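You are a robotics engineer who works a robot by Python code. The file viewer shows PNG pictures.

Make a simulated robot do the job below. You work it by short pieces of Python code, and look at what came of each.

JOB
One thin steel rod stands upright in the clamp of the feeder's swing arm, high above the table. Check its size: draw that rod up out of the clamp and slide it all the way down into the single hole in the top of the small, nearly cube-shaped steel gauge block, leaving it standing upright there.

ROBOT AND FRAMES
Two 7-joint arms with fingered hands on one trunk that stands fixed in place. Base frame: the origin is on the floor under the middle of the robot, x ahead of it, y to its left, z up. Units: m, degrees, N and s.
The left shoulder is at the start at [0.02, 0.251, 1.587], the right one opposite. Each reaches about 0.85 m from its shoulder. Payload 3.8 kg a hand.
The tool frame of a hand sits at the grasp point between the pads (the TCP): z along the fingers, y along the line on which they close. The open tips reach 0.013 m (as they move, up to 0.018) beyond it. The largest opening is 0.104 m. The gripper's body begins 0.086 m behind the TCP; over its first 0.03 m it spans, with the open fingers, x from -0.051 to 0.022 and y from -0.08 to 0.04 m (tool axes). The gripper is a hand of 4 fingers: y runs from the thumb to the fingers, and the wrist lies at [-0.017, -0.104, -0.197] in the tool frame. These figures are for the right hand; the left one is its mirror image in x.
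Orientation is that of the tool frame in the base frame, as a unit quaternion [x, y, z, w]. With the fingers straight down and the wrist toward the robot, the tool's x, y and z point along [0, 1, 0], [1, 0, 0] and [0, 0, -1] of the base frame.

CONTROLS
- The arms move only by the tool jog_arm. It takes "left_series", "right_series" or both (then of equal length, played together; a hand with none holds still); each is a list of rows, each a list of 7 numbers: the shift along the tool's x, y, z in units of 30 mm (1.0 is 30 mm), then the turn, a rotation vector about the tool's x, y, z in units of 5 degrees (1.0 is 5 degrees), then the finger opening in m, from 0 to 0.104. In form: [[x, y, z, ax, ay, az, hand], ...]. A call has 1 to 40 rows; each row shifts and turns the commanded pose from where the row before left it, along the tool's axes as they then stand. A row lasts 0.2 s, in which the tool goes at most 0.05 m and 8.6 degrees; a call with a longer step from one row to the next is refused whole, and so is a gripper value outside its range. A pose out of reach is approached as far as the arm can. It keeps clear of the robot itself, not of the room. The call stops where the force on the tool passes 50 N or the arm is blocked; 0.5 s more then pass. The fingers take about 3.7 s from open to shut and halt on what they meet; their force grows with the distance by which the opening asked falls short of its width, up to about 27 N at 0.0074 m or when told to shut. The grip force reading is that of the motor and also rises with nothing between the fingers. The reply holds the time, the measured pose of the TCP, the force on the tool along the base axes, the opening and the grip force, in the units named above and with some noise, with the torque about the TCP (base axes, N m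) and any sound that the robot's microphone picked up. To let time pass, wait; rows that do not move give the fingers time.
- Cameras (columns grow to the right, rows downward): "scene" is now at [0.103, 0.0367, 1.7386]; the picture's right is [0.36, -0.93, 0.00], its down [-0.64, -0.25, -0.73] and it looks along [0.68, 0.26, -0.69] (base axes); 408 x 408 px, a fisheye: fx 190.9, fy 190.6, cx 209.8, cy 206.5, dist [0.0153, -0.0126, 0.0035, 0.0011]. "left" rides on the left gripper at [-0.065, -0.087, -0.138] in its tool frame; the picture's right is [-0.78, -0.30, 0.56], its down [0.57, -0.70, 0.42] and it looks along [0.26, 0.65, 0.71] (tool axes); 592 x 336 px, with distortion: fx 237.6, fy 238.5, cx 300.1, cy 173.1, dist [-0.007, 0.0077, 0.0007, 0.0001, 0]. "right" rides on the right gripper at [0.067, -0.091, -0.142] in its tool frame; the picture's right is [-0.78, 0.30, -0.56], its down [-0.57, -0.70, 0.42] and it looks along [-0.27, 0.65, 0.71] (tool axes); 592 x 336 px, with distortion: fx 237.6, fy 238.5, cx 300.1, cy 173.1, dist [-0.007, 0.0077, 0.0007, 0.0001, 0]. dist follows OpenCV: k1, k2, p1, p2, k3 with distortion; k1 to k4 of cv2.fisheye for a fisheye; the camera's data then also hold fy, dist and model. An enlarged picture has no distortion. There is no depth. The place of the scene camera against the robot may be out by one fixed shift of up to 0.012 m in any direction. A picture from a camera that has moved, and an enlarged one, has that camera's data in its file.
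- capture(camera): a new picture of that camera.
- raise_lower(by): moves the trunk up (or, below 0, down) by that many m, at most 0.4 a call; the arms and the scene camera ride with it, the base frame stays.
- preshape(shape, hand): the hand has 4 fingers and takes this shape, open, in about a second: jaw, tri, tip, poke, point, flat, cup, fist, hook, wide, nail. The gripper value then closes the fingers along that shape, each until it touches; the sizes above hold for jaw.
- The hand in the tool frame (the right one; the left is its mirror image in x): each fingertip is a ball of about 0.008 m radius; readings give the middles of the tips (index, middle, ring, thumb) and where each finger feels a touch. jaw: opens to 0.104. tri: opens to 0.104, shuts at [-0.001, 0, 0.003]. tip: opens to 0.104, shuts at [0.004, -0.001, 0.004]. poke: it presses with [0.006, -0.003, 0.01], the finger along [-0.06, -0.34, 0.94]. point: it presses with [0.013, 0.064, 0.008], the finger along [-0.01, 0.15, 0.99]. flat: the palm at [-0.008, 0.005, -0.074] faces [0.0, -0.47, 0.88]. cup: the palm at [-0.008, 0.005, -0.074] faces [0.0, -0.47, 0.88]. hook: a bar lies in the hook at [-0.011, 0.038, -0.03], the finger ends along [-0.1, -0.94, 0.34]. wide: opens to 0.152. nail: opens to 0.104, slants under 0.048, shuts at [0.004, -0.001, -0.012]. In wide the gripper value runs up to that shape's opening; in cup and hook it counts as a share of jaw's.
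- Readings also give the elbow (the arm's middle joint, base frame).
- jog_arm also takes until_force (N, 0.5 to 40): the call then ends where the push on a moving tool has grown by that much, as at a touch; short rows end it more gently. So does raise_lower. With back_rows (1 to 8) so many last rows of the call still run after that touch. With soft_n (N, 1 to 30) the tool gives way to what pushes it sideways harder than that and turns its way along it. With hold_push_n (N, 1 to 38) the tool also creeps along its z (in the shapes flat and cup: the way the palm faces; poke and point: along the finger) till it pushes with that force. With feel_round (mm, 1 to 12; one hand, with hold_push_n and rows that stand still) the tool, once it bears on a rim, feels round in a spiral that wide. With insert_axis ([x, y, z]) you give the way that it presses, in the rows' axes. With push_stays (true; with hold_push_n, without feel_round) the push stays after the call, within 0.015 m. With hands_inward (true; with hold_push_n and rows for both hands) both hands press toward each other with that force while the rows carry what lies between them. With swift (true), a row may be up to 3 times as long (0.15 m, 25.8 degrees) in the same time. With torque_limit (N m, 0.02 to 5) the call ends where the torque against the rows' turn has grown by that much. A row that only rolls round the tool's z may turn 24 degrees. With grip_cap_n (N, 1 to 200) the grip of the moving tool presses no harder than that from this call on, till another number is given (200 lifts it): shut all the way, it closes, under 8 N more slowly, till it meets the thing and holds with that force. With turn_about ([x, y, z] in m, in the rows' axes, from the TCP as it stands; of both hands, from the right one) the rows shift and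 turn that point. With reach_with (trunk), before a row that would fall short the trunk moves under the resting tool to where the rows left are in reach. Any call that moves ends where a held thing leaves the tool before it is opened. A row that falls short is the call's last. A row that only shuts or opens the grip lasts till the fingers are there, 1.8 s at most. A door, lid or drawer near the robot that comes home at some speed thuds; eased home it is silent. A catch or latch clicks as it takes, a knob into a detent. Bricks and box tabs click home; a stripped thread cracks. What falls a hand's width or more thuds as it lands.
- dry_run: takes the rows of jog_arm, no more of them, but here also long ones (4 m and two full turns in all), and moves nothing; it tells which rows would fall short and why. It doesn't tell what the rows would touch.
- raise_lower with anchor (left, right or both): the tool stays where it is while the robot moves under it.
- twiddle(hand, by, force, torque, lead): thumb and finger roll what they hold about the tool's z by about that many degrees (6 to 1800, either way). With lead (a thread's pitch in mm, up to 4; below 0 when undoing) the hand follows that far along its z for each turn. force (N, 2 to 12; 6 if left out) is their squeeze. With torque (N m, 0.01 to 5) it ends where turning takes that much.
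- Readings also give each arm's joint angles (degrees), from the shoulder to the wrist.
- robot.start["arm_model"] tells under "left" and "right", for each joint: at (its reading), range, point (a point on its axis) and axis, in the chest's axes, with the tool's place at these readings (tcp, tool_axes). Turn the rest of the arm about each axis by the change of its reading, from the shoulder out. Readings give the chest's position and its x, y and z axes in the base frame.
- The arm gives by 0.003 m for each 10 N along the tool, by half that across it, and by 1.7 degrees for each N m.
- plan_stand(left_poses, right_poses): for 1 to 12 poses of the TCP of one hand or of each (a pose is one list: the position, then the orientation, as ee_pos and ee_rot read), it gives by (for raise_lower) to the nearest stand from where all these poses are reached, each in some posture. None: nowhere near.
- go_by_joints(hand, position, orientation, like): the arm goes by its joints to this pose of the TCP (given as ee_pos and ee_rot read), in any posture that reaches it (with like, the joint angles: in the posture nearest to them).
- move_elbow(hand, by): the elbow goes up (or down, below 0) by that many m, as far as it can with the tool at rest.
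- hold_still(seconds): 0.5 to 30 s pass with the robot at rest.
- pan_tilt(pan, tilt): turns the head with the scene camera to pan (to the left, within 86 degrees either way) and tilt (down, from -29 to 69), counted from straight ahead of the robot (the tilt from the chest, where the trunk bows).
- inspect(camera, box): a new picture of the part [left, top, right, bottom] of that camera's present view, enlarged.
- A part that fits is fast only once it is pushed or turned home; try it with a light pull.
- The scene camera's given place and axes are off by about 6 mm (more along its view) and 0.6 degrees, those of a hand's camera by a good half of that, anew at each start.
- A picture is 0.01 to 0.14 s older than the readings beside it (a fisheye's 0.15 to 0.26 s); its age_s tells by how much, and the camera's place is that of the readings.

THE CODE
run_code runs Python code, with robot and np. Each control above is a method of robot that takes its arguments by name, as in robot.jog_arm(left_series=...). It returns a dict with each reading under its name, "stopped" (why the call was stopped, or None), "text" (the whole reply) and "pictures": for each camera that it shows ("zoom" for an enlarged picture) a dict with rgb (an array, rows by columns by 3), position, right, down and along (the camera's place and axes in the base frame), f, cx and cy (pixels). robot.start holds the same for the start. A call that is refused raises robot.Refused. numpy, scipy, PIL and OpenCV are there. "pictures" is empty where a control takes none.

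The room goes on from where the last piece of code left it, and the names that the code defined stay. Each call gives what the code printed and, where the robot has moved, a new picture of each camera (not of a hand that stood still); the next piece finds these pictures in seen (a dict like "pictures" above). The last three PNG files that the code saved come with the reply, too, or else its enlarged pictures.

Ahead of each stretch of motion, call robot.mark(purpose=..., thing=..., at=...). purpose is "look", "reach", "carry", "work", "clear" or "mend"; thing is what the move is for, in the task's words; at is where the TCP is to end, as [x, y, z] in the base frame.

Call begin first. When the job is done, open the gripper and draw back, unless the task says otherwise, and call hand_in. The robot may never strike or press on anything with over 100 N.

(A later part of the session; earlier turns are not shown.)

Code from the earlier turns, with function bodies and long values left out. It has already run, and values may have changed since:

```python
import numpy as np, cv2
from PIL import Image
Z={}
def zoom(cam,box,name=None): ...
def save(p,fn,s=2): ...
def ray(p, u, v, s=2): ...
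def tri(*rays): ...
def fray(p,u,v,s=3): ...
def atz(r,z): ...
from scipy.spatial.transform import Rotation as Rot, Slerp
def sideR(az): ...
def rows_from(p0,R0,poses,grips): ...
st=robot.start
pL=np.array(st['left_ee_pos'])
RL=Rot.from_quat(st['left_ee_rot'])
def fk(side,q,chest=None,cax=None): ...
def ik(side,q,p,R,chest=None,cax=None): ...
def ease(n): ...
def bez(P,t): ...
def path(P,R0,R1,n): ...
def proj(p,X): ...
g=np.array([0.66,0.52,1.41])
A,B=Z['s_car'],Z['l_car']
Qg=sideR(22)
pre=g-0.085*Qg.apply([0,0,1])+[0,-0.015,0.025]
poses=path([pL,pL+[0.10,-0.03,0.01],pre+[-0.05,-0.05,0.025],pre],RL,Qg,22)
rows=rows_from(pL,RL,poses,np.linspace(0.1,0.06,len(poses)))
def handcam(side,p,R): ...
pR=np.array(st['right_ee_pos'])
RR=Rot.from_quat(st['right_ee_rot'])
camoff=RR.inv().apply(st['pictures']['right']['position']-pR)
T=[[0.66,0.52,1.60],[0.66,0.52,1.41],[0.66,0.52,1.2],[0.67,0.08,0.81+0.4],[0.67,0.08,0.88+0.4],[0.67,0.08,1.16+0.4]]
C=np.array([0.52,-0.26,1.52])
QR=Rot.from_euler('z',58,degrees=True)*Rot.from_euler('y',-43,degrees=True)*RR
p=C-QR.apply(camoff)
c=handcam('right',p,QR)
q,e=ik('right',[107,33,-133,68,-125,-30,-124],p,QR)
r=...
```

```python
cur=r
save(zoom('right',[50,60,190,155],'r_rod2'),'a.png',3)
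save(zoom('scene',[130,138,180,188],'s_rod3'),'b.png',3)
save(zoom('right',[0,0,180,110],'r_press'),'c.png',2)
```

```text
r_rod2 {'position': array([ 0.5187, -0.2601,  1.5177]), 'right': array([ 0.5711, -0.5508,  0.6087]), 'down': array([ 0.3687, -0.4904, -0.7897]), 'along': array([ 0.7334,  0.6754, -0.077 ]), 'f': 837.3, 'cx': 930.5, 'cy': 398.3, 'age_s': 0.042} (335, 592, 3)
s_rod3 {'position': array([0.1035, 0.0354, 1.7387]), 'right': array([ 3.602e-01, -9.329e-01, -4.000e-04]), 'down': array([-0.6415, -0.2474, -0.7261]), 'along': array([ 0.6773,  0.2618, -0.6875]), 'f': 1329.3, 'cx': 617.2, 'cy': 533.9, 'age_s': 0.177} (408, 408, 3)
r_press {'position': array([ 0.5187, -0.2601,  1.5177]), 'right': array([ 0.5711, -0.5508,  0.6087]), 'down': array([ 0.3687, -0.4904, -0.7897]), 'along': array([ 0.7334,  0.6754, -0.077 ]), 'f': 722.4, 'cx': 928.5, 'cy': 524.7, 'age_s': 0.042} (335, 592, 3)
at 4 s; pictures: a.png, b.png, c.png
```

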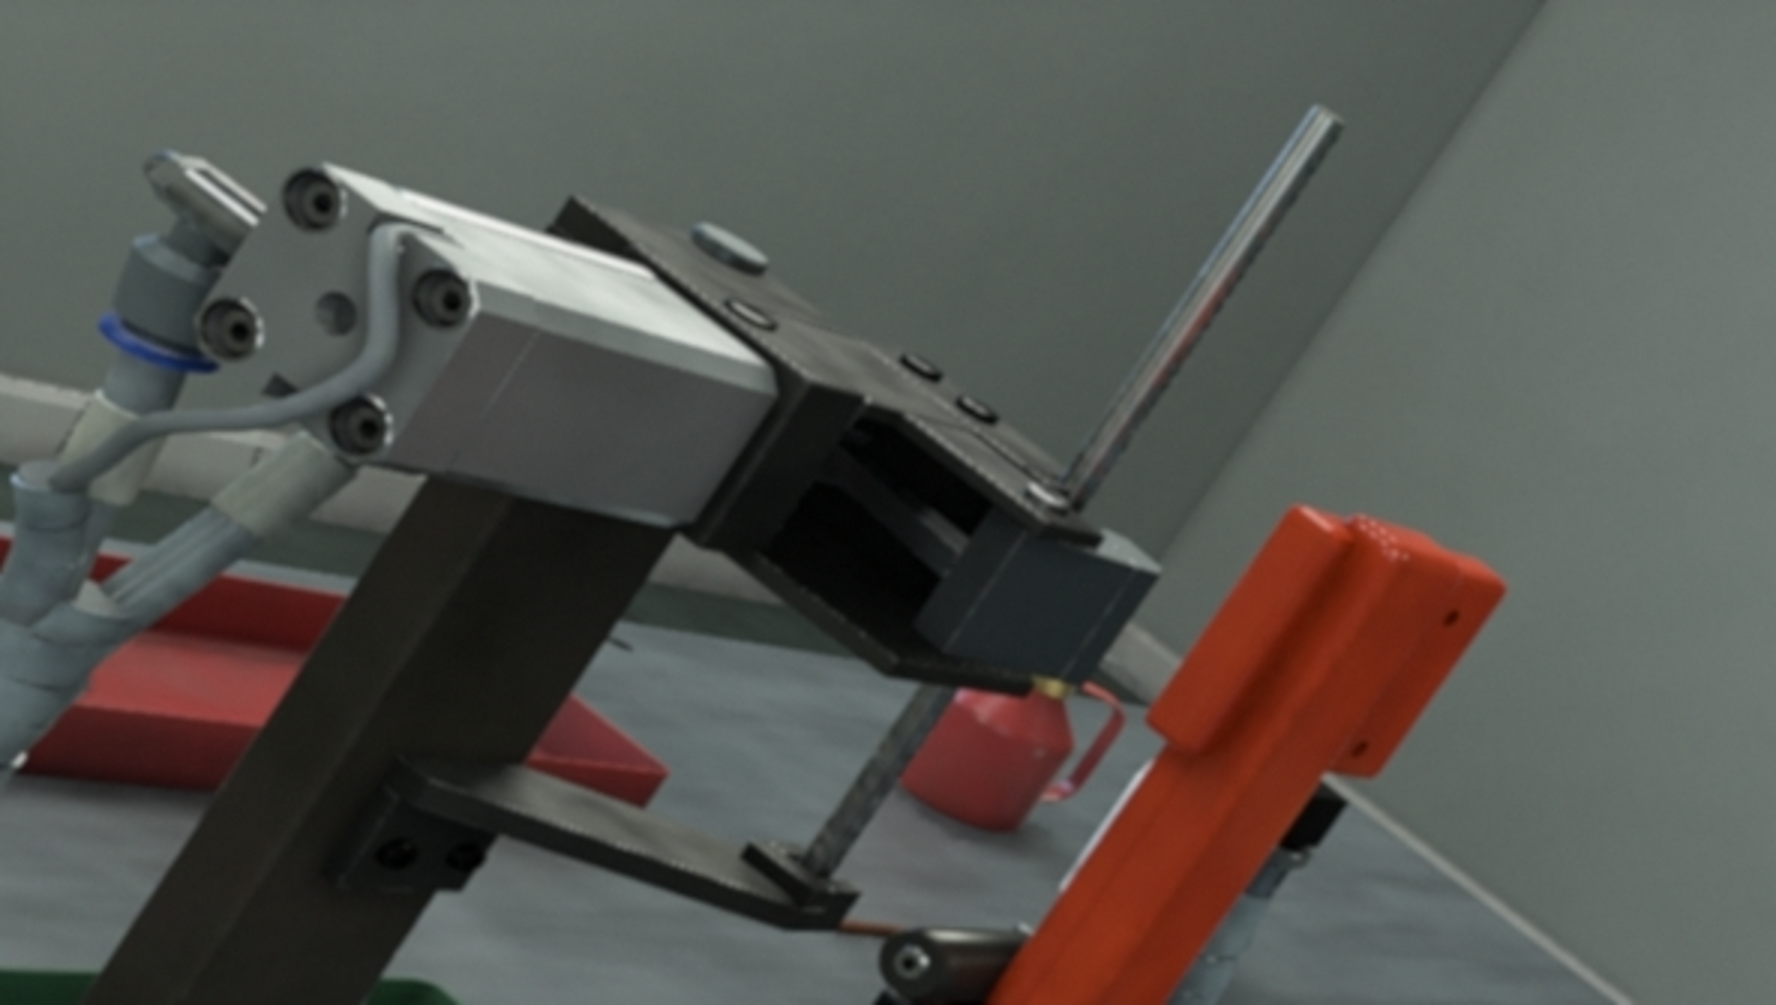

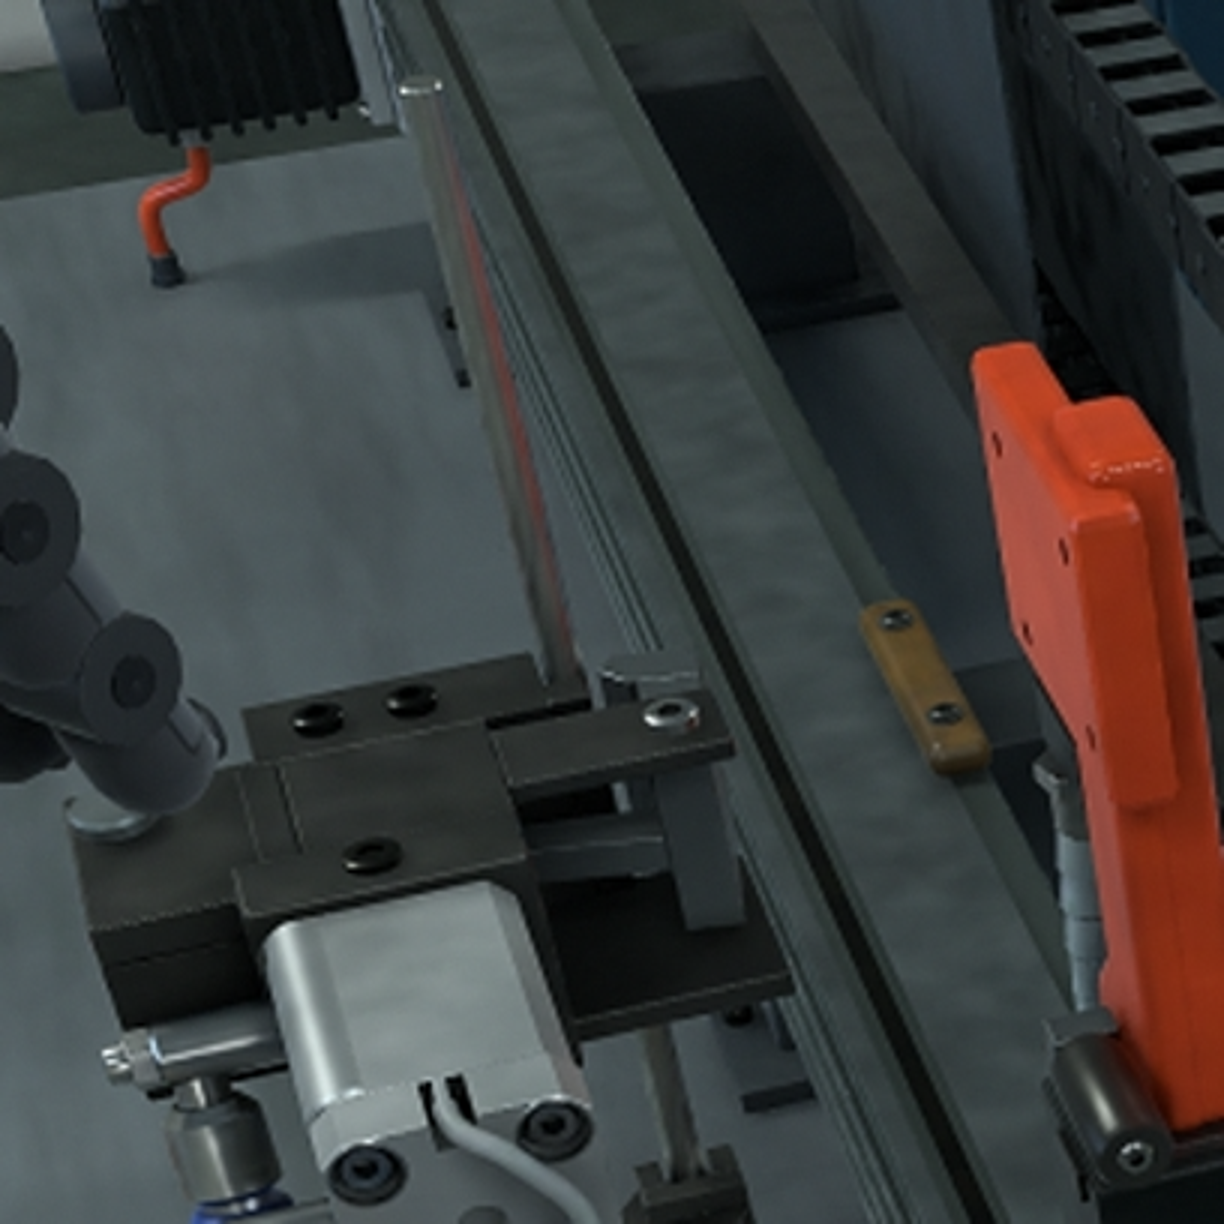

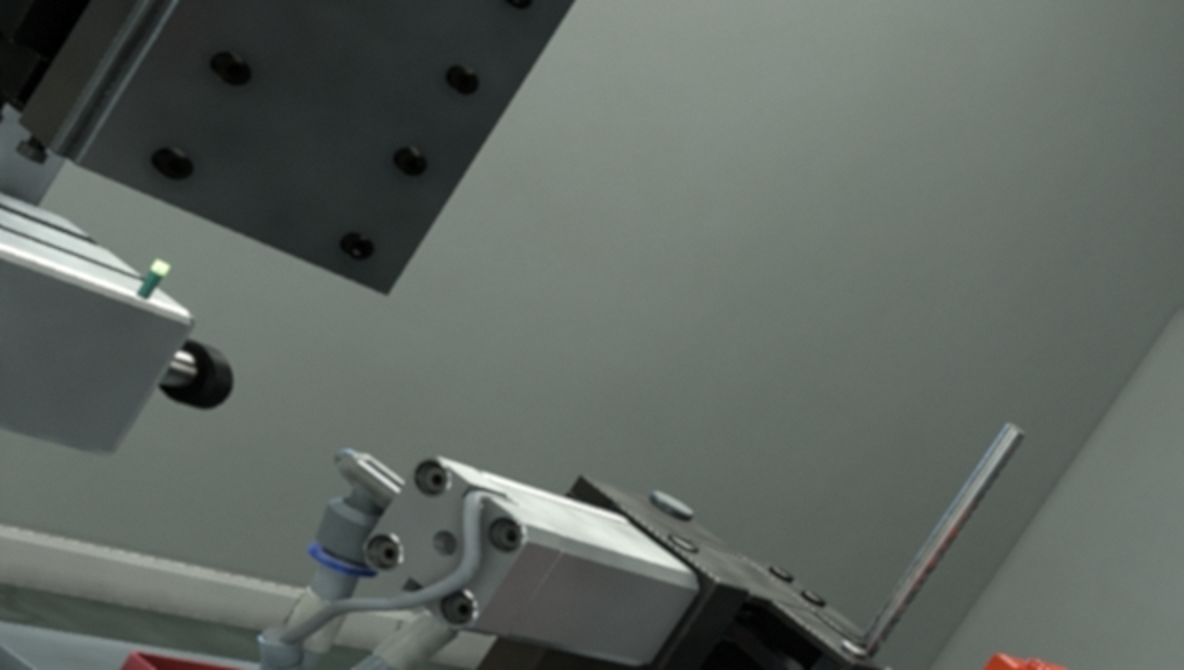

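```python
from scipy.optimize import least_squares
OBS=[]  # (point, cam, picname, u,v,s)
def ob(pt,name,u,v,s=2):
    OBS.append((pt,{'s':'scene','l':'left','r':'right'}[name[0]],name,u,v,s))
for k,(a,b,c_) in {'hole':((363,271),(480,281),(543,262)),'screw':((612,381),(718,138),(828,419)),'c_farleft':((250,236),(335,377),(404,177)),'c_farright':((393,180),(371,192),(631,147)),'c_nearright':((479,311),(633,188),(678,347)),'c_nearleft':((331,368),(602,381),(448,387)),'b_nearleft':((315,473),(612,509),(394,466)),'b_farleft':((235,341),(361,497),(351,270)),'tablecorner':((722,416),(862,51),(941,490))}.items():
    ob(k,'s_blk',*a);ob(k,'l_blk',*b);ob(k,'r_blk',*c_)
for k,a,b,c_ in [('cTR',(481,526),(566,489),(447,298)),('cTL',(366,552),(514,624),(317,201)),('cC',(436,585),(582,584),(335,313))]:
    ob(k,'s_rod',*a);ob(k,'l_rod',*b);ob(k,'r_rod2',*c_,3)
ob('cBL','s_rod',394,640);ob('cBL','r_rod2',234,329,3)
for k,a,b in [('rodtop',(421,86),(1329,113)),('silver',(671,713),(1046,493)),('bs1',(372,853),(751,312)),('bs2',(318,716),(922,365)),('bs3',(411,698),(977,407)),('pin',(1134,1156),(909,962))]:
    ob(k,'s_rod3',*a,3);ob(k,'r_rod2',*b,3)
ob('pin','l_rod',701,226);ob('pin','r_rod',341,63)
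ob('seat','s_cl',712,922,3);ob('seat','r_rod2',815,870,3)
ob('oh1','s_rod2',614,383);ob('oh1','l_wide',825,126);ob('oh2','s_rod2',645,433);ob('oh2','l_wide',903,115)
for k,a,b,c_ in [('cs1',(255,376),(474,353),(530,313)),('cs2',(556,318),(552,177),(810,375)),('cs3',(490,222),(454,183),(790,280)),('ts2',(686,602),(659,268),(865,563))]:
    ob(k,'s_car',*a);ob(k,'l_car',*b);ob(k,'r_rod',*c_)
for n,a,b in [('hex1',(652,494),(415,459)),('hex2',(722,617),(570,470)),('cylhex',(810,876),(778,541)),('cylc',(757,951),(800,634))]:
    ob(n,'s_press',*a,3);ob(n,'l_press',*b)
CAMS=['scene','left','right'];CAL={c:np.zeros(6) for c in CAMS}
def corr(p,cam,e=None):
    e=CAL[cam] if e is None else e
    M=np.c_[p['right'],p['down'],p['along']];M2=M@Rot.from_rotvec(e[3:]).as_matrix()
    q=dict(p);q.update(position=p['position']+M@e[:3],right=M2[:,0],down=M2[:,1],along=M2[:,2]);return q
KNOWN={}
def BA(verbose=True):
    names=sorted({o[0] for o in OBS})
    X0=[KNOWN[n][0] if n in KNOWN else tri(*[ray(Z[o[2]],*o[3:]) for o in OBS if o[0]==n])[0] for n in names]
    def res(x):
        E={c:x[6*i:6*i+6] for i,c in enumerate(CAMS)};X=dict(zip(names,x[18:].reshape(-1,3)));out=[];cc={}
        for pt,cam,nm,u,v,s in OBS:
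            if nm not in cc: cc[nm]=corr(Z[nm],cam,E[cam])
            o,d=ray(cc[nm],u,v,s);w=X[pt]-o
            out+=list(np.cross(w,d)/np.hypot(0.0004,0.0008*np.linalg.norm(w)))
        for c in CAMS: out+=list(E[c][:3]/(0.007 if c=='scene' else 0.0025))+list(E[c][3:]/np.radians(0.5 if c=='scene' else 0.3))
        out+=list((X['rodtop']-X['seat'])[:2]/0.001)
        for k in ('c_farleft','c_farright','c_nearleft','c_nearright'): out.append((X[k][2]-X['hole'][2])/0.001)
        for k in ('ts2','b_nearleft','b_farleft','tablecorner'): out.append((X[k][2]-X['screw'][2])/0.001)
        for k,(v,sg) in KNOWN.items(): out+=list((X[k]-v)/sg)
        return np.array(out)
    s=least_squares(res,np.r_[np.zeros(18),np.ravel(X0)],loss='soft_l1',x_scale=0.001)
    for i,c in enumerate(CAMS): CAL[c]=s.x[6*i:6*i+6];print(c,(CAL[c][:3]*1000).round(1),np.degrees(CAL[c][3:]).round(2))
    X=dict(zip(names,s.x[18:].reshape(-1,3)));sd=np.sqrt(np.diag(np.linalg.inv(s.jac.T@s.jac)))[18:].reshape(-1,3)
    rr=np.linalg.norm(s.fun[:3*len(OBS)].reshape(-1,3),axis=1);print('rms',np.sqrt((rr**2).mean()),[(o[0],o[2],round(a,1)) for o,a in zip(OBS,rr) if a>1.8])
    for n,d in zip(names,sd):
        if verbose or n in('rodtop','seat','hole'):print(n,X[n].round(4),(d*1000).round(1))
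    return X
X=BA()
print(tri(ray(corr(Z['s_press'],'scene'),985,648,3),ray(corr(Z['r_press'],'right'),78,162)))
print(tri(ray(corr(Z['s_press'],'scene'),980,488,3),ray(corr(Z['r_press'],'right'),388,294)))
```

```text
scene [ 5.3 -0.8 -3.7] [ 0.23  0.06 -0.1 ]
left [ -0.4  -1.4 -10.1] [0.27 0.19 0.04]
right [-5.6  1.7  4.1] [-0.08 -0.36 -0.05]
rms 0.4793281722743857 []
b_farleft [0.6514 0.124  0.8486] [3.7 2.6 8.8]
b_nearleft [0.6104 0.0827 0.8486] [3.3 2.8 8.8]
bs1 [0.5984 0.5161 1.3346] [1.7 3.4 3.7]
bs2 [0.6362 0.5566 1.3341] [2.  3.8 3.8]
bs3 [0.6485 0.5438 1.3341] [2.  3.6 3.8]
cBL [0.5281 0.4688 1.2912] [1.4 3.1 3.7]
cC [0.5389 0.4576 1.307 ] [1.4 2.7 3.6]
cTL [0.5281 0.4693 1.3231] [1.4 2.8 3.5]
cTR [0.5507 0.4462 1.3231] [1.4 2.7 3.5]
c_farleft [0.6514 0.1238 0.9179] [3.3 2.5 7.5]
c_farright [0.6923 0.0828 0.918 ] [3.7 2.8 7.5]
c_nearleft [0.6102 0.083  0.9184] [3.  2.7 7.5]
c_nearright [0.6508 0.0419 0.918 ] [3.4 3.  7.5]
cs1 [0.713  0.3616 1.1241] [3.1 2.7 5.3]
cs2 [0.8029 0.2571 1.1166] [4.2 2.5 5.7]
cs3 [0.8582 0.3087 1.1163] [4.8 2.8 5.9]
cylc [0.3482 0.5953 1.2575] [2.5 4.4 4.6]
cylhex [0.3658 0.5779 1.2819] [2.4 4.2 4.4]
hex1 [0.3657 0.5391 1.4396] [2.7 4.9 4.4]
hex2 [0.3652 0.54   1.3989] [2.5 4.3 4.2]
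hole [0.6516 0.0829 0.9181] [3.3 2.7 7.5]
oh1 [0.7296 0.4533 1.3659] [4.  3.2 4.2]
oh2 [0.6941 0.4181 1.3675] [3.5 2.9 4. ]
pin [0.6748 0.4104 1.2402] [1.9 2.5 3.9]
rodtop [0.6714 0.5243 1.4502] [2.1 3.4 3.5]
screw [ 0.6862 -0.0089  0.8485] [4.1 3.4 8.8]
seat [0.6714 0.5244 1.2066] [2.1 3.4 4.4]
silver [0.6611 0.4921 1.3349] [2.  3.2 3.7]
tablecorner [ 0.6856 -0.0489  0.8486] [4.2 3.8 8.9]
ts2 [0.9027 0.2067 0.8484] [6.5 2.7 8.9]
(array([0.4221, 0.5275, 1.3482]), [0.0003, 0.0003])
(array([0.4912, 0.5961, 1.3469]), [0.0014, 0.0014])
at 4 s; pictures: none, as the robot has not moved
```

```python
def pose(r,side='left'): return np.array(r[side+'_ee_pos']),Rot.from_quat(r[side+'_ee_rot'])
def show(r,side='left'):
    print('\n'.join(l for l in r['text'].split('\n') if not l.startswith('right' if side=='left' else 'left')))
rod=np.array([0.6714,0.5243,1.408]);Qg=sideR(22)
pre=rod-0.043*Qg.apply([0,0,1])+[0,0,0.004]
robot.mark(purpose='reach',thing='steel rod',at=[float(v) for v in rod])
cur=robot.preshape(shape='tri',hand='left');print(cur['left_fingertips'])
pL,RL=pose(cur)
n=24;sl=Slerp([0,1],Rot.concatenate([RL,Qg]))
P=[pL,pL+[0.10,-0.03,0.01],pre+[-0.10,-0.075,0.03],pre]
poses=[(bez(P,t),sl(min(1,1-(1-t)**1.15))) for t in np.clip(ease(n),0,1)]
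for p,R in poses[1::3]:
    kn=p+R.apply([0.02,0.07,-0.03]);lo=p+R.apply([0.051,0.06,0.012]);th=p+R.apply([0,-0.05,0.012])
    print(p.round(3),'kn v',((kn[1]-kn[0])/2**.5).round(3),lo.round(3),th.round(3))
rows=rows_from(pL,RL,poses,np.linspace(0.1,0.045,n))
d=robot.dry_run(left_series=rows);print(d['text'])
if 'every row is in reach' in d['text']:
    cur=robot.jog_arm(left_series=rows);show(cur)
```

```text
[[-0.0122, 0.0582, 0.0031], [0.0119, 0.06, 0.0035], [0.0304, -0.0073, -0.0524], [0.0, -0.0603, 0.0003]]
[0.378 0.385 1.492] kn v -0.021 [0.434 0.44  1.482] [0.329 0.379 1.476]
[0.408 0.382 1.491] kn v -0.025 [0.455 0.446 1.483] [0.365 0.366 1.468]
[0.445 0.387 1.484] kn v -0.021 [0.478 0.458 1.475] [0.413 0.358 1.456]
[0.484 0.402 1.472] kn v -0.012 [0.502 0.478 1.457] [0.467 0.363 1.443]
[0.523 0.426 1.455] kn v -0.004 [0.528 0.501 1.431] [0.523 0.38  1.431]
[0.562 0.454 1.438] kn v -0.001 [0.557 0.525 1.403] [0.576 0.407 1.422]
[0.597 0.481 1.424] kn v -0.004 [0.587 0.547 1.38 ] [0.62  0.436 1.417]
[0.625 0.503 1.414] kn v -0.009 [0.613 0.564 1.364] [0.654 0.46  1.413]
every row is in reach
left fingertips at the last pose, as now bent (base frame): [[0.61, 0.563, 1.425], [0.611, 0.564, 1.402], [0.584, 0.481, 1.383], [0.653, 0.452, 1.414]]
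time_s: 11.1
left_ee_pos: [0.6318, 0.5076, 1.4138]
left_ee_rot: [-0.134, 0.693, 0.134, 0.695]
left_contact_force: [-0.1, 0.6, 0.2]
left_moment: [-0.04, 0.01, -0.05]
left_gripper_width: 0.0462
left_grasp_force: 0.1
left_shape: tri
left_fingertips: [[-0.0103, 0.0301, 0.0034], [0.011, 0.0305, 0.0028], [0.0301, -0.0071, -0.0545], [-0.0006, -0.0307, 0.0033]]
left_joint angles: [28.1, 11.0, 1.9, 82.2, -66.9, -57.7, 155.6]
left_elbow: [0.197, 0.3128, 1.3216]
left joints allow a turn about the tool's z of: [200.0, -230.0]
trunk travel left (down, up): [-0.737, 0.02]
chest position: [0.0041, -0.0008, 1.5857]
chest axes: [[1.0, 0.0, -0.0032], [0.0, 1.0, 0.0001], [0.0032, -0.0001, 1.0]]
head pan, tilt: [21.1, 43.3]
at 11 s; pictures: scene, left
```

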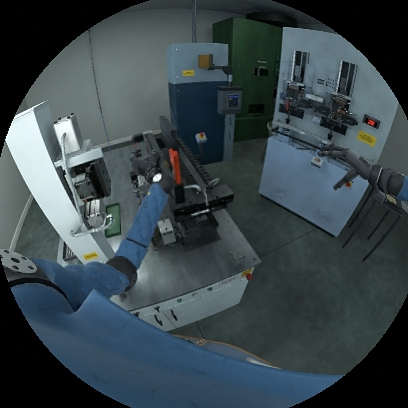

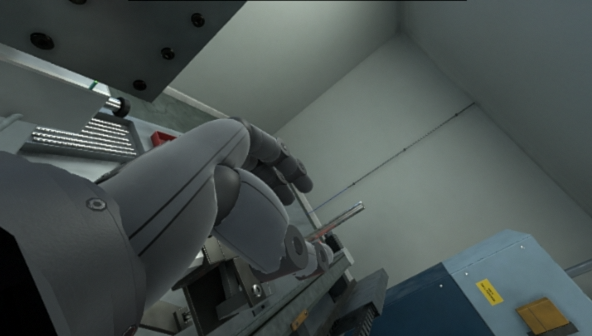

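```python
save(zoom('left',[230,165,390,305],'l_pre'),'a.png',3)
save(zoom('right',[85,35,195,115],'r_pre'),'b.png',3)
save(zoom('scene',[125,135,170,180],'s_pre'),'c.png',3)
```

```text
l_pre {'position': array([0.536 , 0.3765, 1.4787]), 'right': array([ 0.6261, -0.0666,  0.7769]), 'down': array([ 0.6559, -0.4937, -0.571 ]), 'along': array([ 0.4216,  0.867 , -0.2654]), 'f': 569.5, 'cx': 272.3, 'cy': 19.4, 'age_s': 0.026} (335, 592, 3)
r_pre {'position': array([ 0.5195, -0.2606,  1.517 ]), 'right': array([ 0.572 , -0.5505,  0.6081]), 'down': array([ 0.3683, -0.4901, -0.7901]), 'along': array([ 0.7329,  0.6759, -0.0776]), 'f': 993.6, 'cx': 966.3, 'cy': 577.1, 'age_s': 0.029} (335, 592, 3)
s_pre {'position': array([0.1049, 0.0343, 1.738 ]), 'right': array([ 0.3601, -0.9329, -0.0013]), 'down': array([-0.6421, -0.2469, -0.7258]), 'along': array([ 0.6767,  0.2622, -0.6879]), 'f': 1419.1, 'cx': 709.3, 'cy': 604.2, 'age_s': 0.198} (408, 408, 3)
at 11 s; pictures: a.png, b.png, c.png
```

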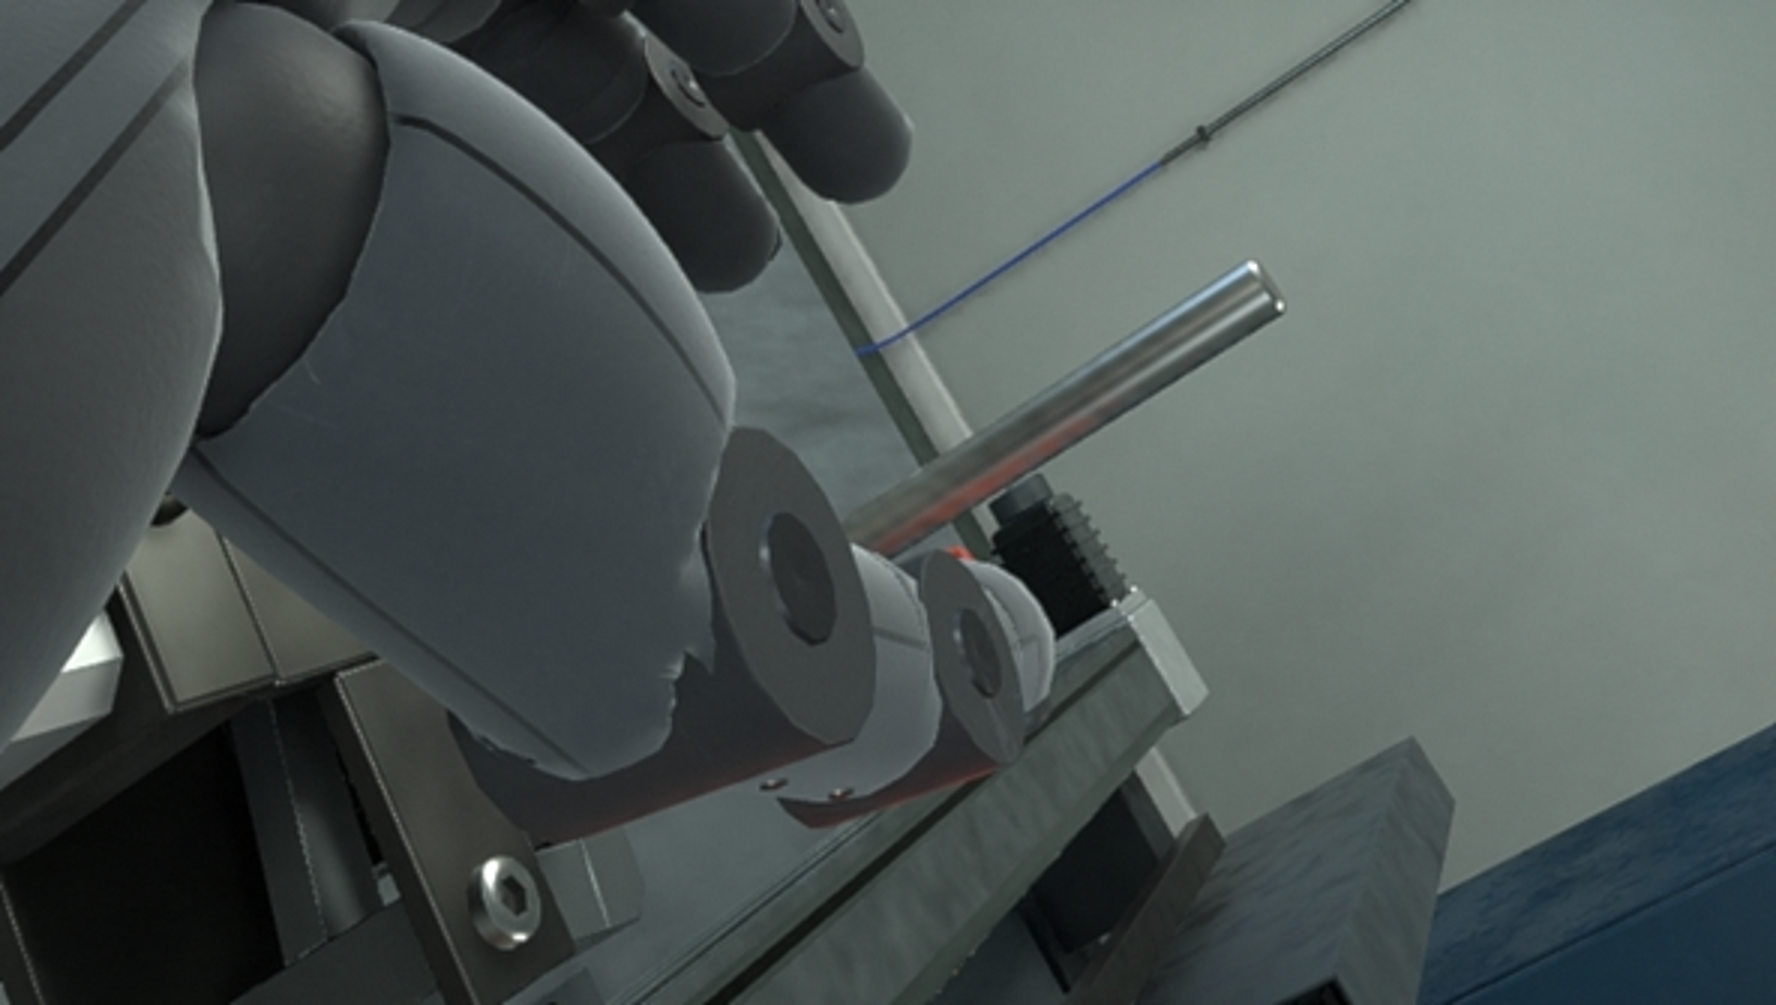

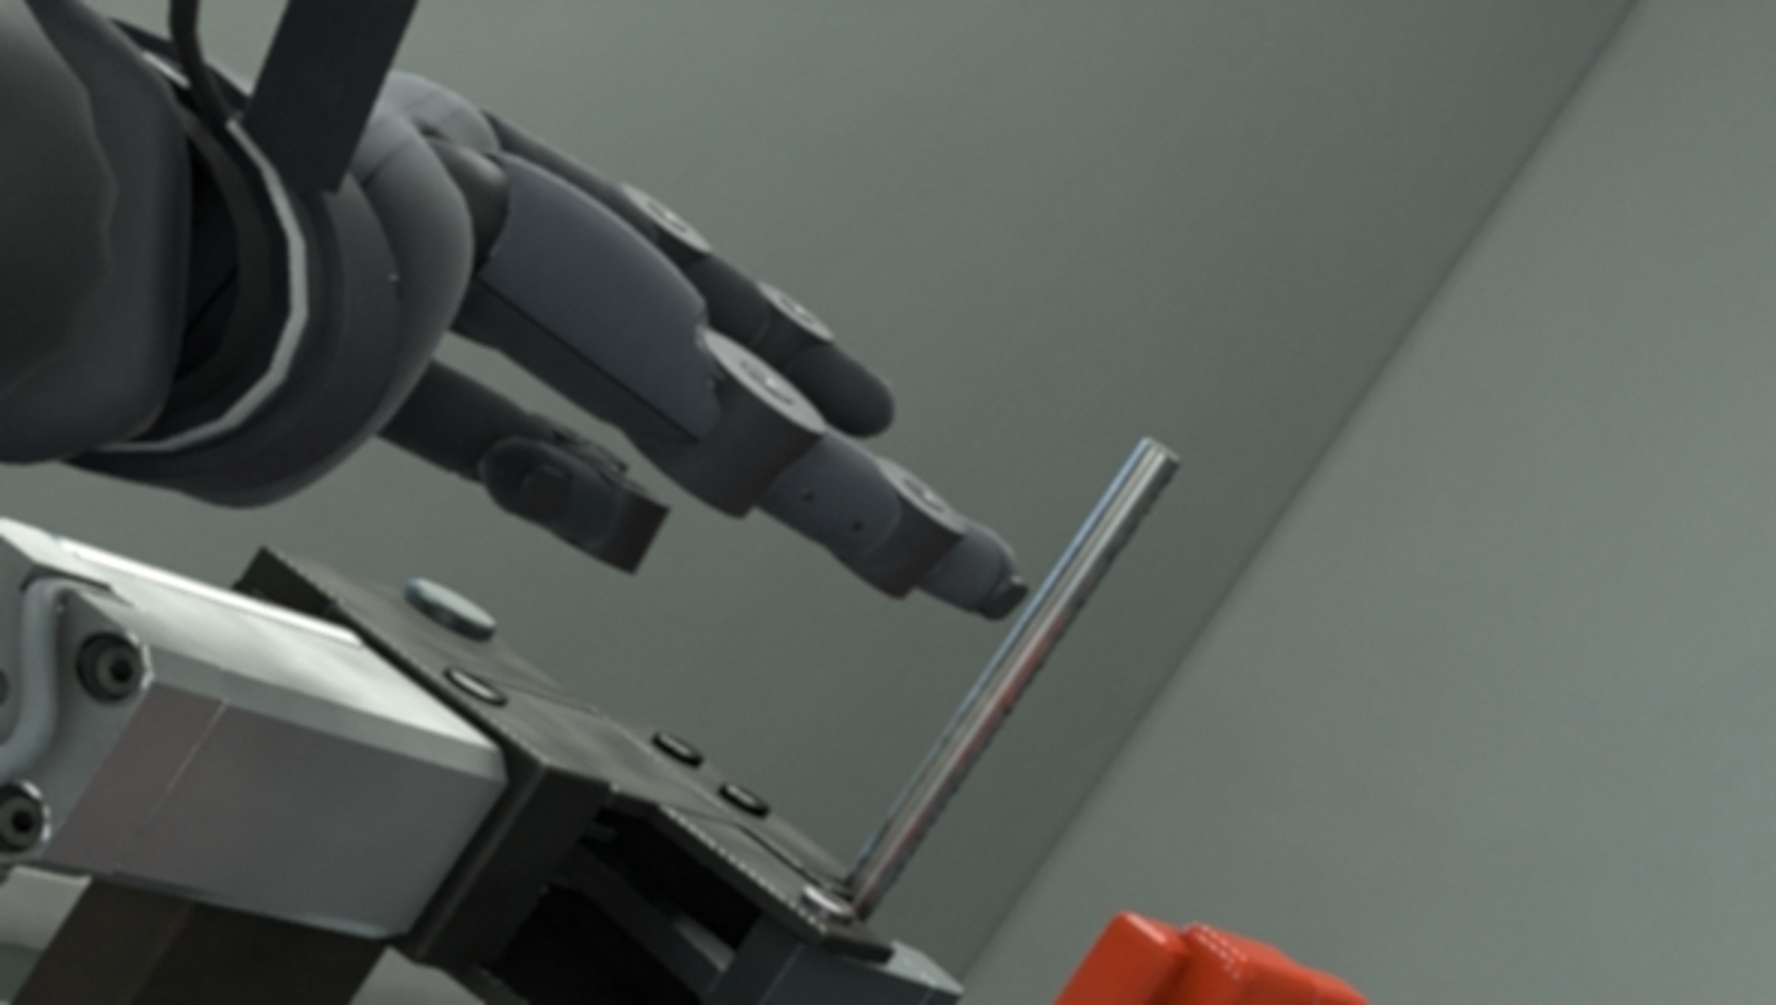

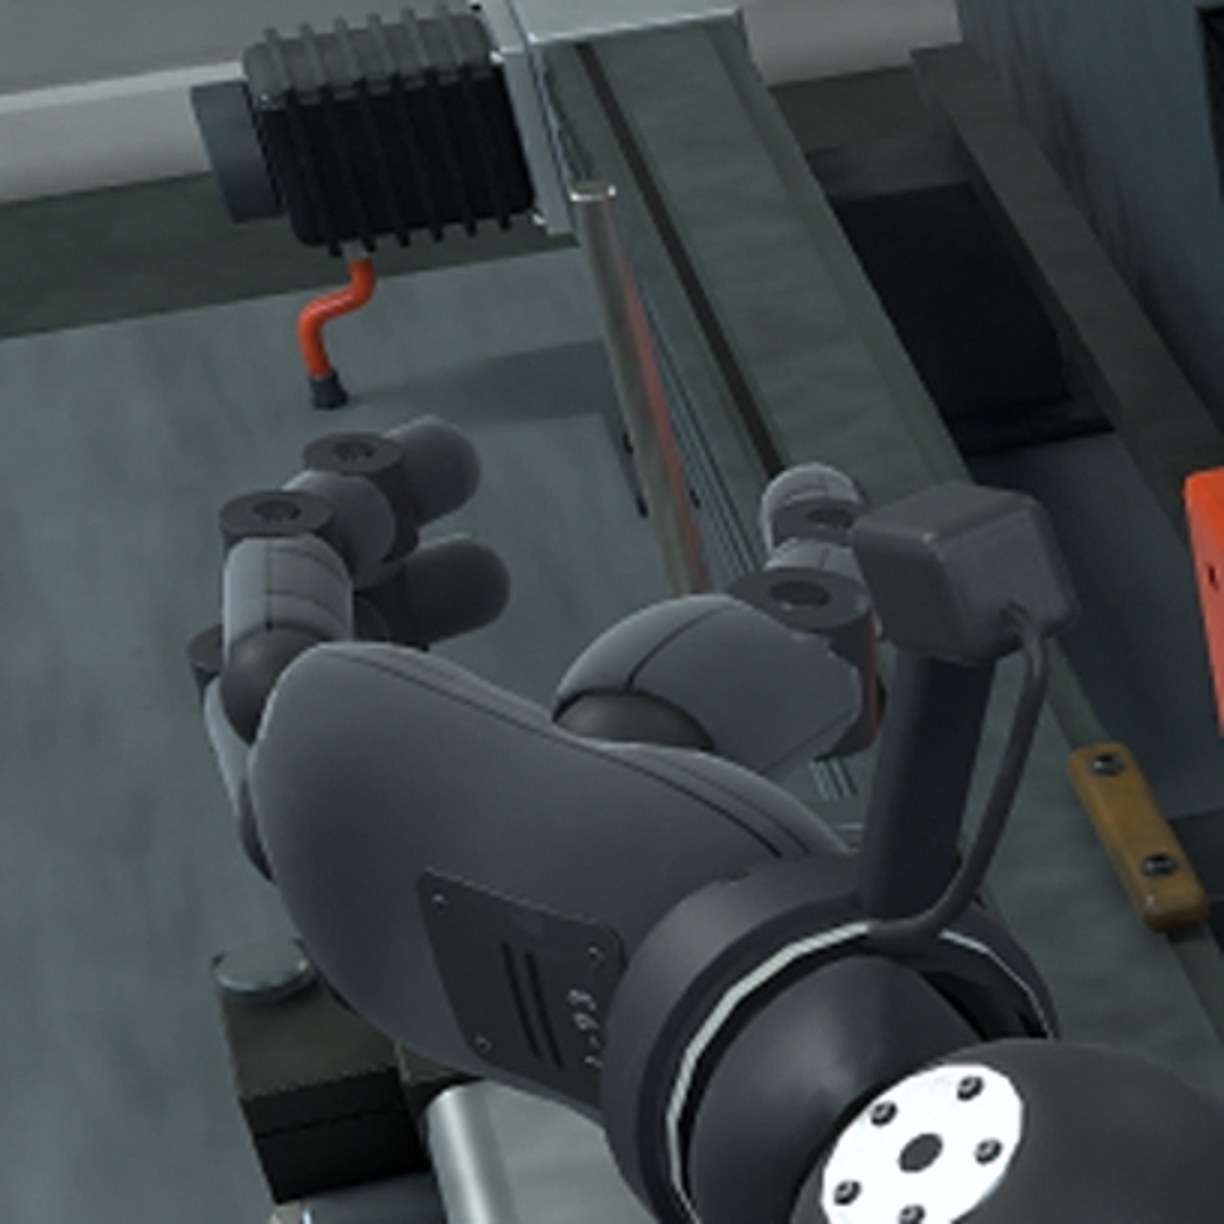

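```python
pL,RL=pose(cur);tips=[pL+RL.apply(t) for t in cur['left_fingertips']]
KNOWN.update(idx1=(tips[0],0.0007),mid1=(tips[1],0.0007),th1=(tips[3],0.0007))
ob('idx1','l_pre',855,143,3);ob('mid1','l_pre',722,236,3)
ob('idx1','r_pre',861,404,3);ob('th1','r_pre',980,577,3)
ob('idx1','s_pre',432,467,3);ob('mid1','s_pre',462,585,3);ob('th1','s_pre',811,513,3)
ob('rodtop','l_pre',1268,286,3);ob('silver','l_pre',511,901,3)
ob('rodtop','r_pre',1163,449,3);ob('silver','r_pre',827,901,3);ob('rodtop','s_pre',592,191,3)
X=BA(False)
print('rod in tool',RL.inv().apply(X['rodtop']-pL),RL.inv().apply(X['seat']-pL))
def overlay(nm,cam,pts,fn,s=3,rad=0.008):
    p=corr(Z[nm],cam);a=np.array(Image.fromarray(p['rgb']).resize((p['rgb'].shape[1]*s,p['rgb'].shape[0]*s),Image.BICUBIC))
    for x,rr in pts:
        uv=(proj(p,x)+0.5)*s-0.5;z=(x-p['position'])@p['along']
        cv2.circle(a,tuple(int(round(v)) for v in uv),int(rr*p['f']/z*s),(0,255,0),1);cv2.circle(a,tuple(int(round(v)) for v in uv),2,(255,0,0),-1)
    Image.fromarray(a).save(fn)
pp=[(t,0.008) for t in tips]+[(X['rodtop'],0.004),(X['rodtop']-[0,0,.06],0.004)]
overlay('l_pre','left',pp,'a.png',2);overlay('r_pre','right',pp,'b.png',2);overlay('s_pre','scene',pp,'c.png',2)
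```

```text
scene [  4.5  -0.5 -12. ] [ 0.43  0.04 -0.48]
left [ -2.3   0.6 -16. ] [ 0.28 -0.07 -0.36]
right [-3.6  0.8 -0.1] [ 0.2  -0.2  -0.25]
rms 0.645138687158705 [('pin', 'r_rod', np.float64(2.1))]
hole [0.6573 0.0823 0.9143] [2.5 1.4 5.3]
rodtop [0.6712 0.5305 1.4528] [1.  1.1 0.7]
seat [0.6718 0.5301 1.2072] [1.2 1.3 1.8]
rod in tool [-0.03890668  0.00657268  0.04517042] [0.2066842  0.00607627 0.04490328]
at 11 s; pictures: a.png, b.png, c.png
```

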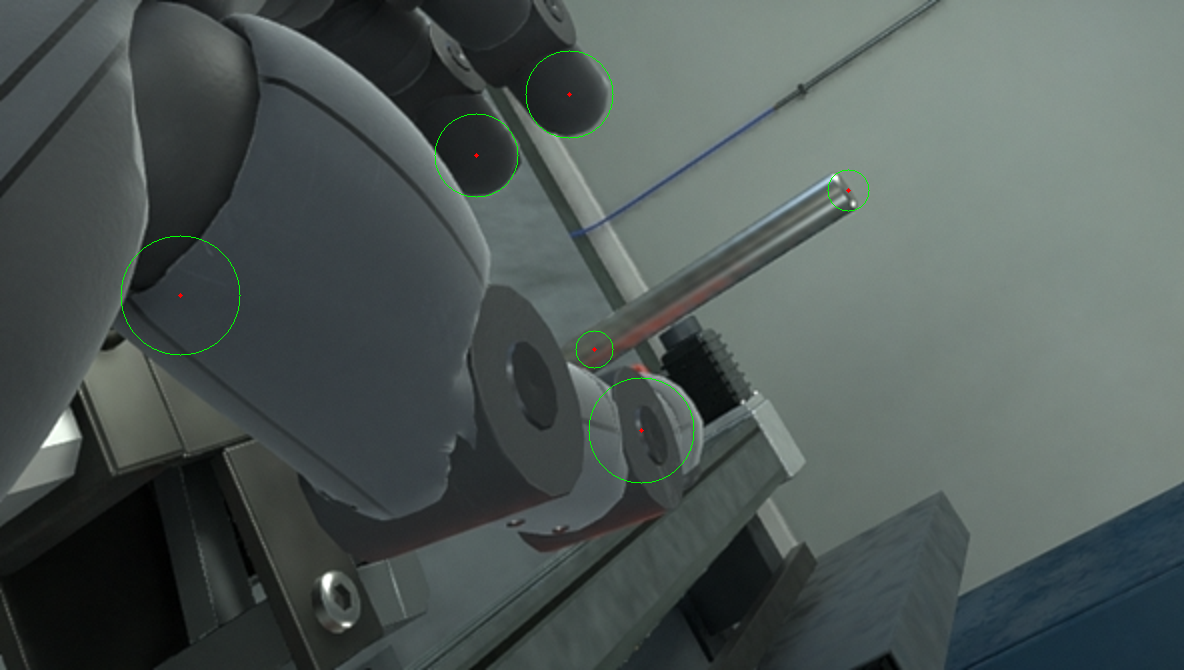

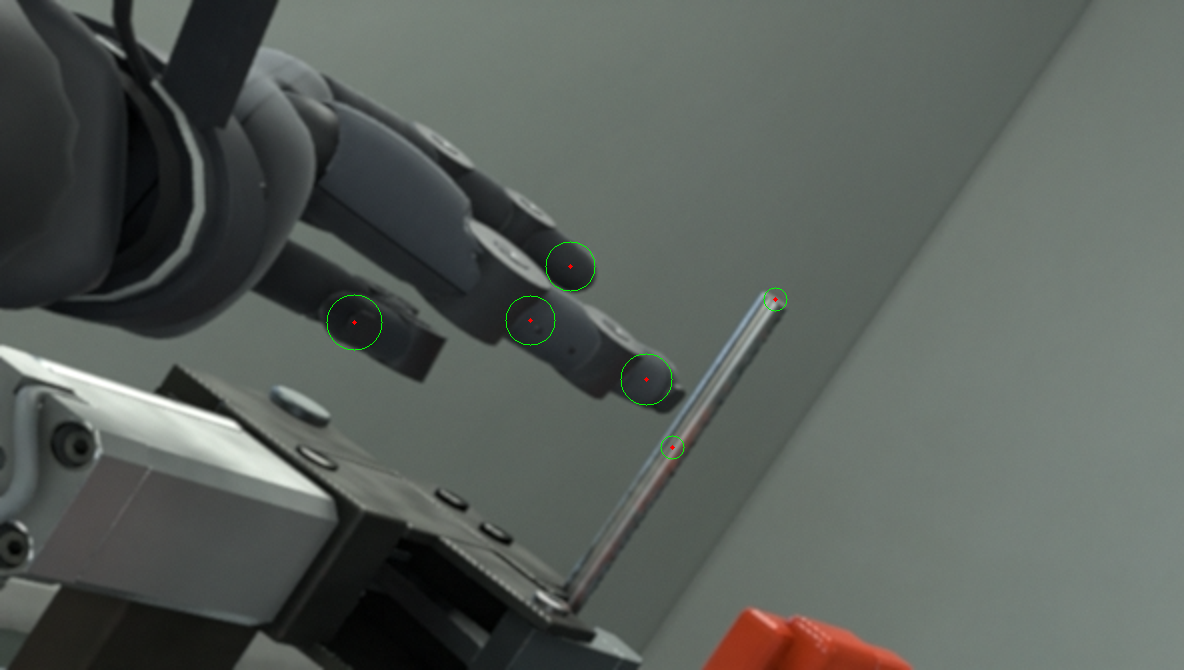

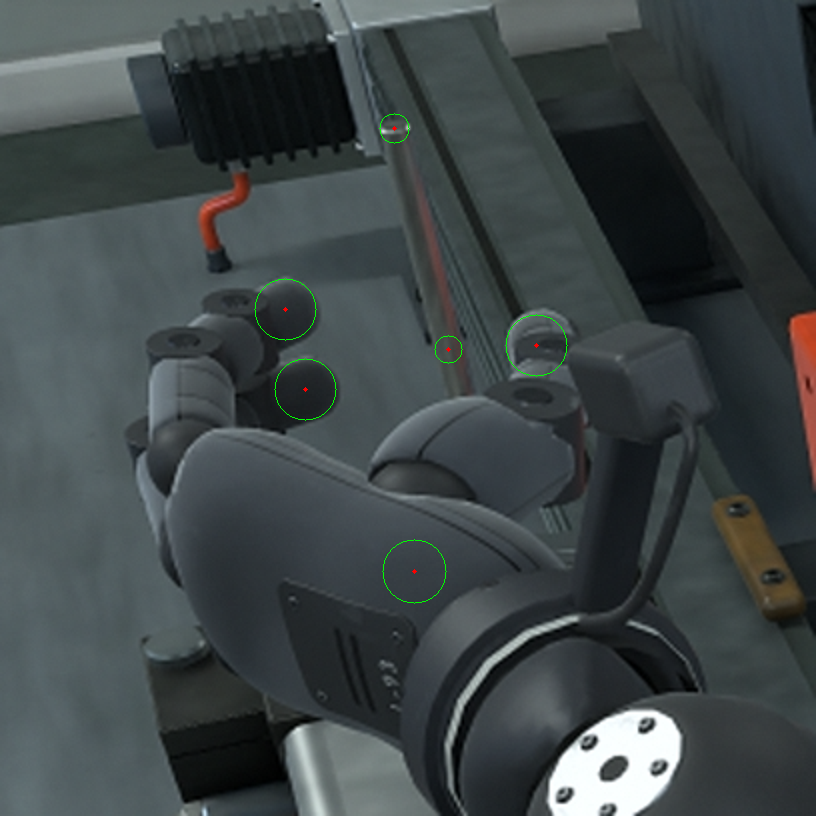

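```python
rod=np.array([0.6713,0.5304,1.408])
g=rod-Qg.apply([0,-0.0003,0.0028])
cmd=(pre,Qg)   # last commanded pose
poses=path([pre,pre+Qg.apply([0.002,0.006,0.018]),g],Qg,Qg,6)
rows=rows_from(*cmd,poses,np.linspace(0.043,0.022,6))
cur=robot.jog_arm(left_series=rows);cmd=poses[-1];show(cur);print(g)
zoom('left',[225,175,365,275],'l_g');zoom('right',[110,45,190,115],'r_g');zoom('scene',[130,135,170,175],'s_g')
pL,RL=pose(cur);tips=[pL+RL.apply(t) for t in cur['left_fingertips']]
pp=[(t,0.008) for t in tips]+[(X['rodtop'],0.004),(X['rodtop']-[0,0,.045],0.004)]
overlay('l_g','left',pp,'a.png',3);overlay('r_g','right',pp,'b.png',3);overlay('s_g','scene',pp,'c.png',3)
```

```text
time_s: 12.8
left_ee_pos: [0.6673, 0.53, 1.4096]
left_ee_rot: [-0.135, 0.694, 0.133, 0.695]
left_contact_force: [0.2, -0.1, -0.7]
left_moment: [-0.01, 0.0, -0.01]
left_gripper_width: 0.0212
left_grasp_force: 0.0
left_shape: tri
left_fingertips: [[-0.0084, 0.0185, 0.0044], [0.0113, 0.0175, 0.0028], [0.0301, -0.0071, -0.0545], [0.0001, -0.0164, 0.0017]]
left_joint angles: [35.4, 12.7, 1.5, 68.8, -69.3, -54.2, 161.9]
left_elbow: [0.225, 0.3186, 1.347]
left joints allow a turn about the tool's z of: [230.0, -230.0]
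trunk travel left (down, up): [-0.737, 0.02]
chest position: [0.0042, -0.0007, 1.5857]
chest axes: [[1.0, 0.0, -0.0033], [0.0, 1.0, 0.0], [0.0033, 0.0, 1.0]]
head pan, tilt: [21.1, 43.3]
[0.6685915  0.52962926 1.408     ]
l_g {'position': array([0.5716, 0.3996, 1.475 ]), 'right': array([ 0.6258, -0.0674,  0.7771]), 'down': array([ 0.6564, -0.4927, -0.5712]), 'along': array([ 0.4213,  0.8676, -0.2641]), 'f': 797.6, 'cx': 313.2, 'cy': -6.5, 'age_s': 0.042} (335, 592, 3)
r_g {'position': array([ 0.5193, -0.2606,  1.5172]), 'right': array([ 0.5717, -0.5506,  0.6083]), 'down': array([ 0.3685, -0.4902, -0.7899]), 'along': array([ 0.7331,  0.6757, -0.0774]), 'f': 1136.2, 'cx': 1015.2, 'cy': 611.9, 'age_s': 0.054} (335, 592, 3)
s_g {'position': array([0.1051, 0.0345, 1.738 ]), 'right': array([ 0.3602, -0.9329, -0.0012]), 'down': array([-0.6422, -0.247 , -0.7257]), 'along': array([ 0.6767,  0.2622, -0.688 ]), 'f': 1522.0, 'cx': 721.0, 'cy': 650.6, 'age_s': 0.189} (408, 408, 3)
at 14 s; pictures: scene, left, a.png, b.png, c.png
```

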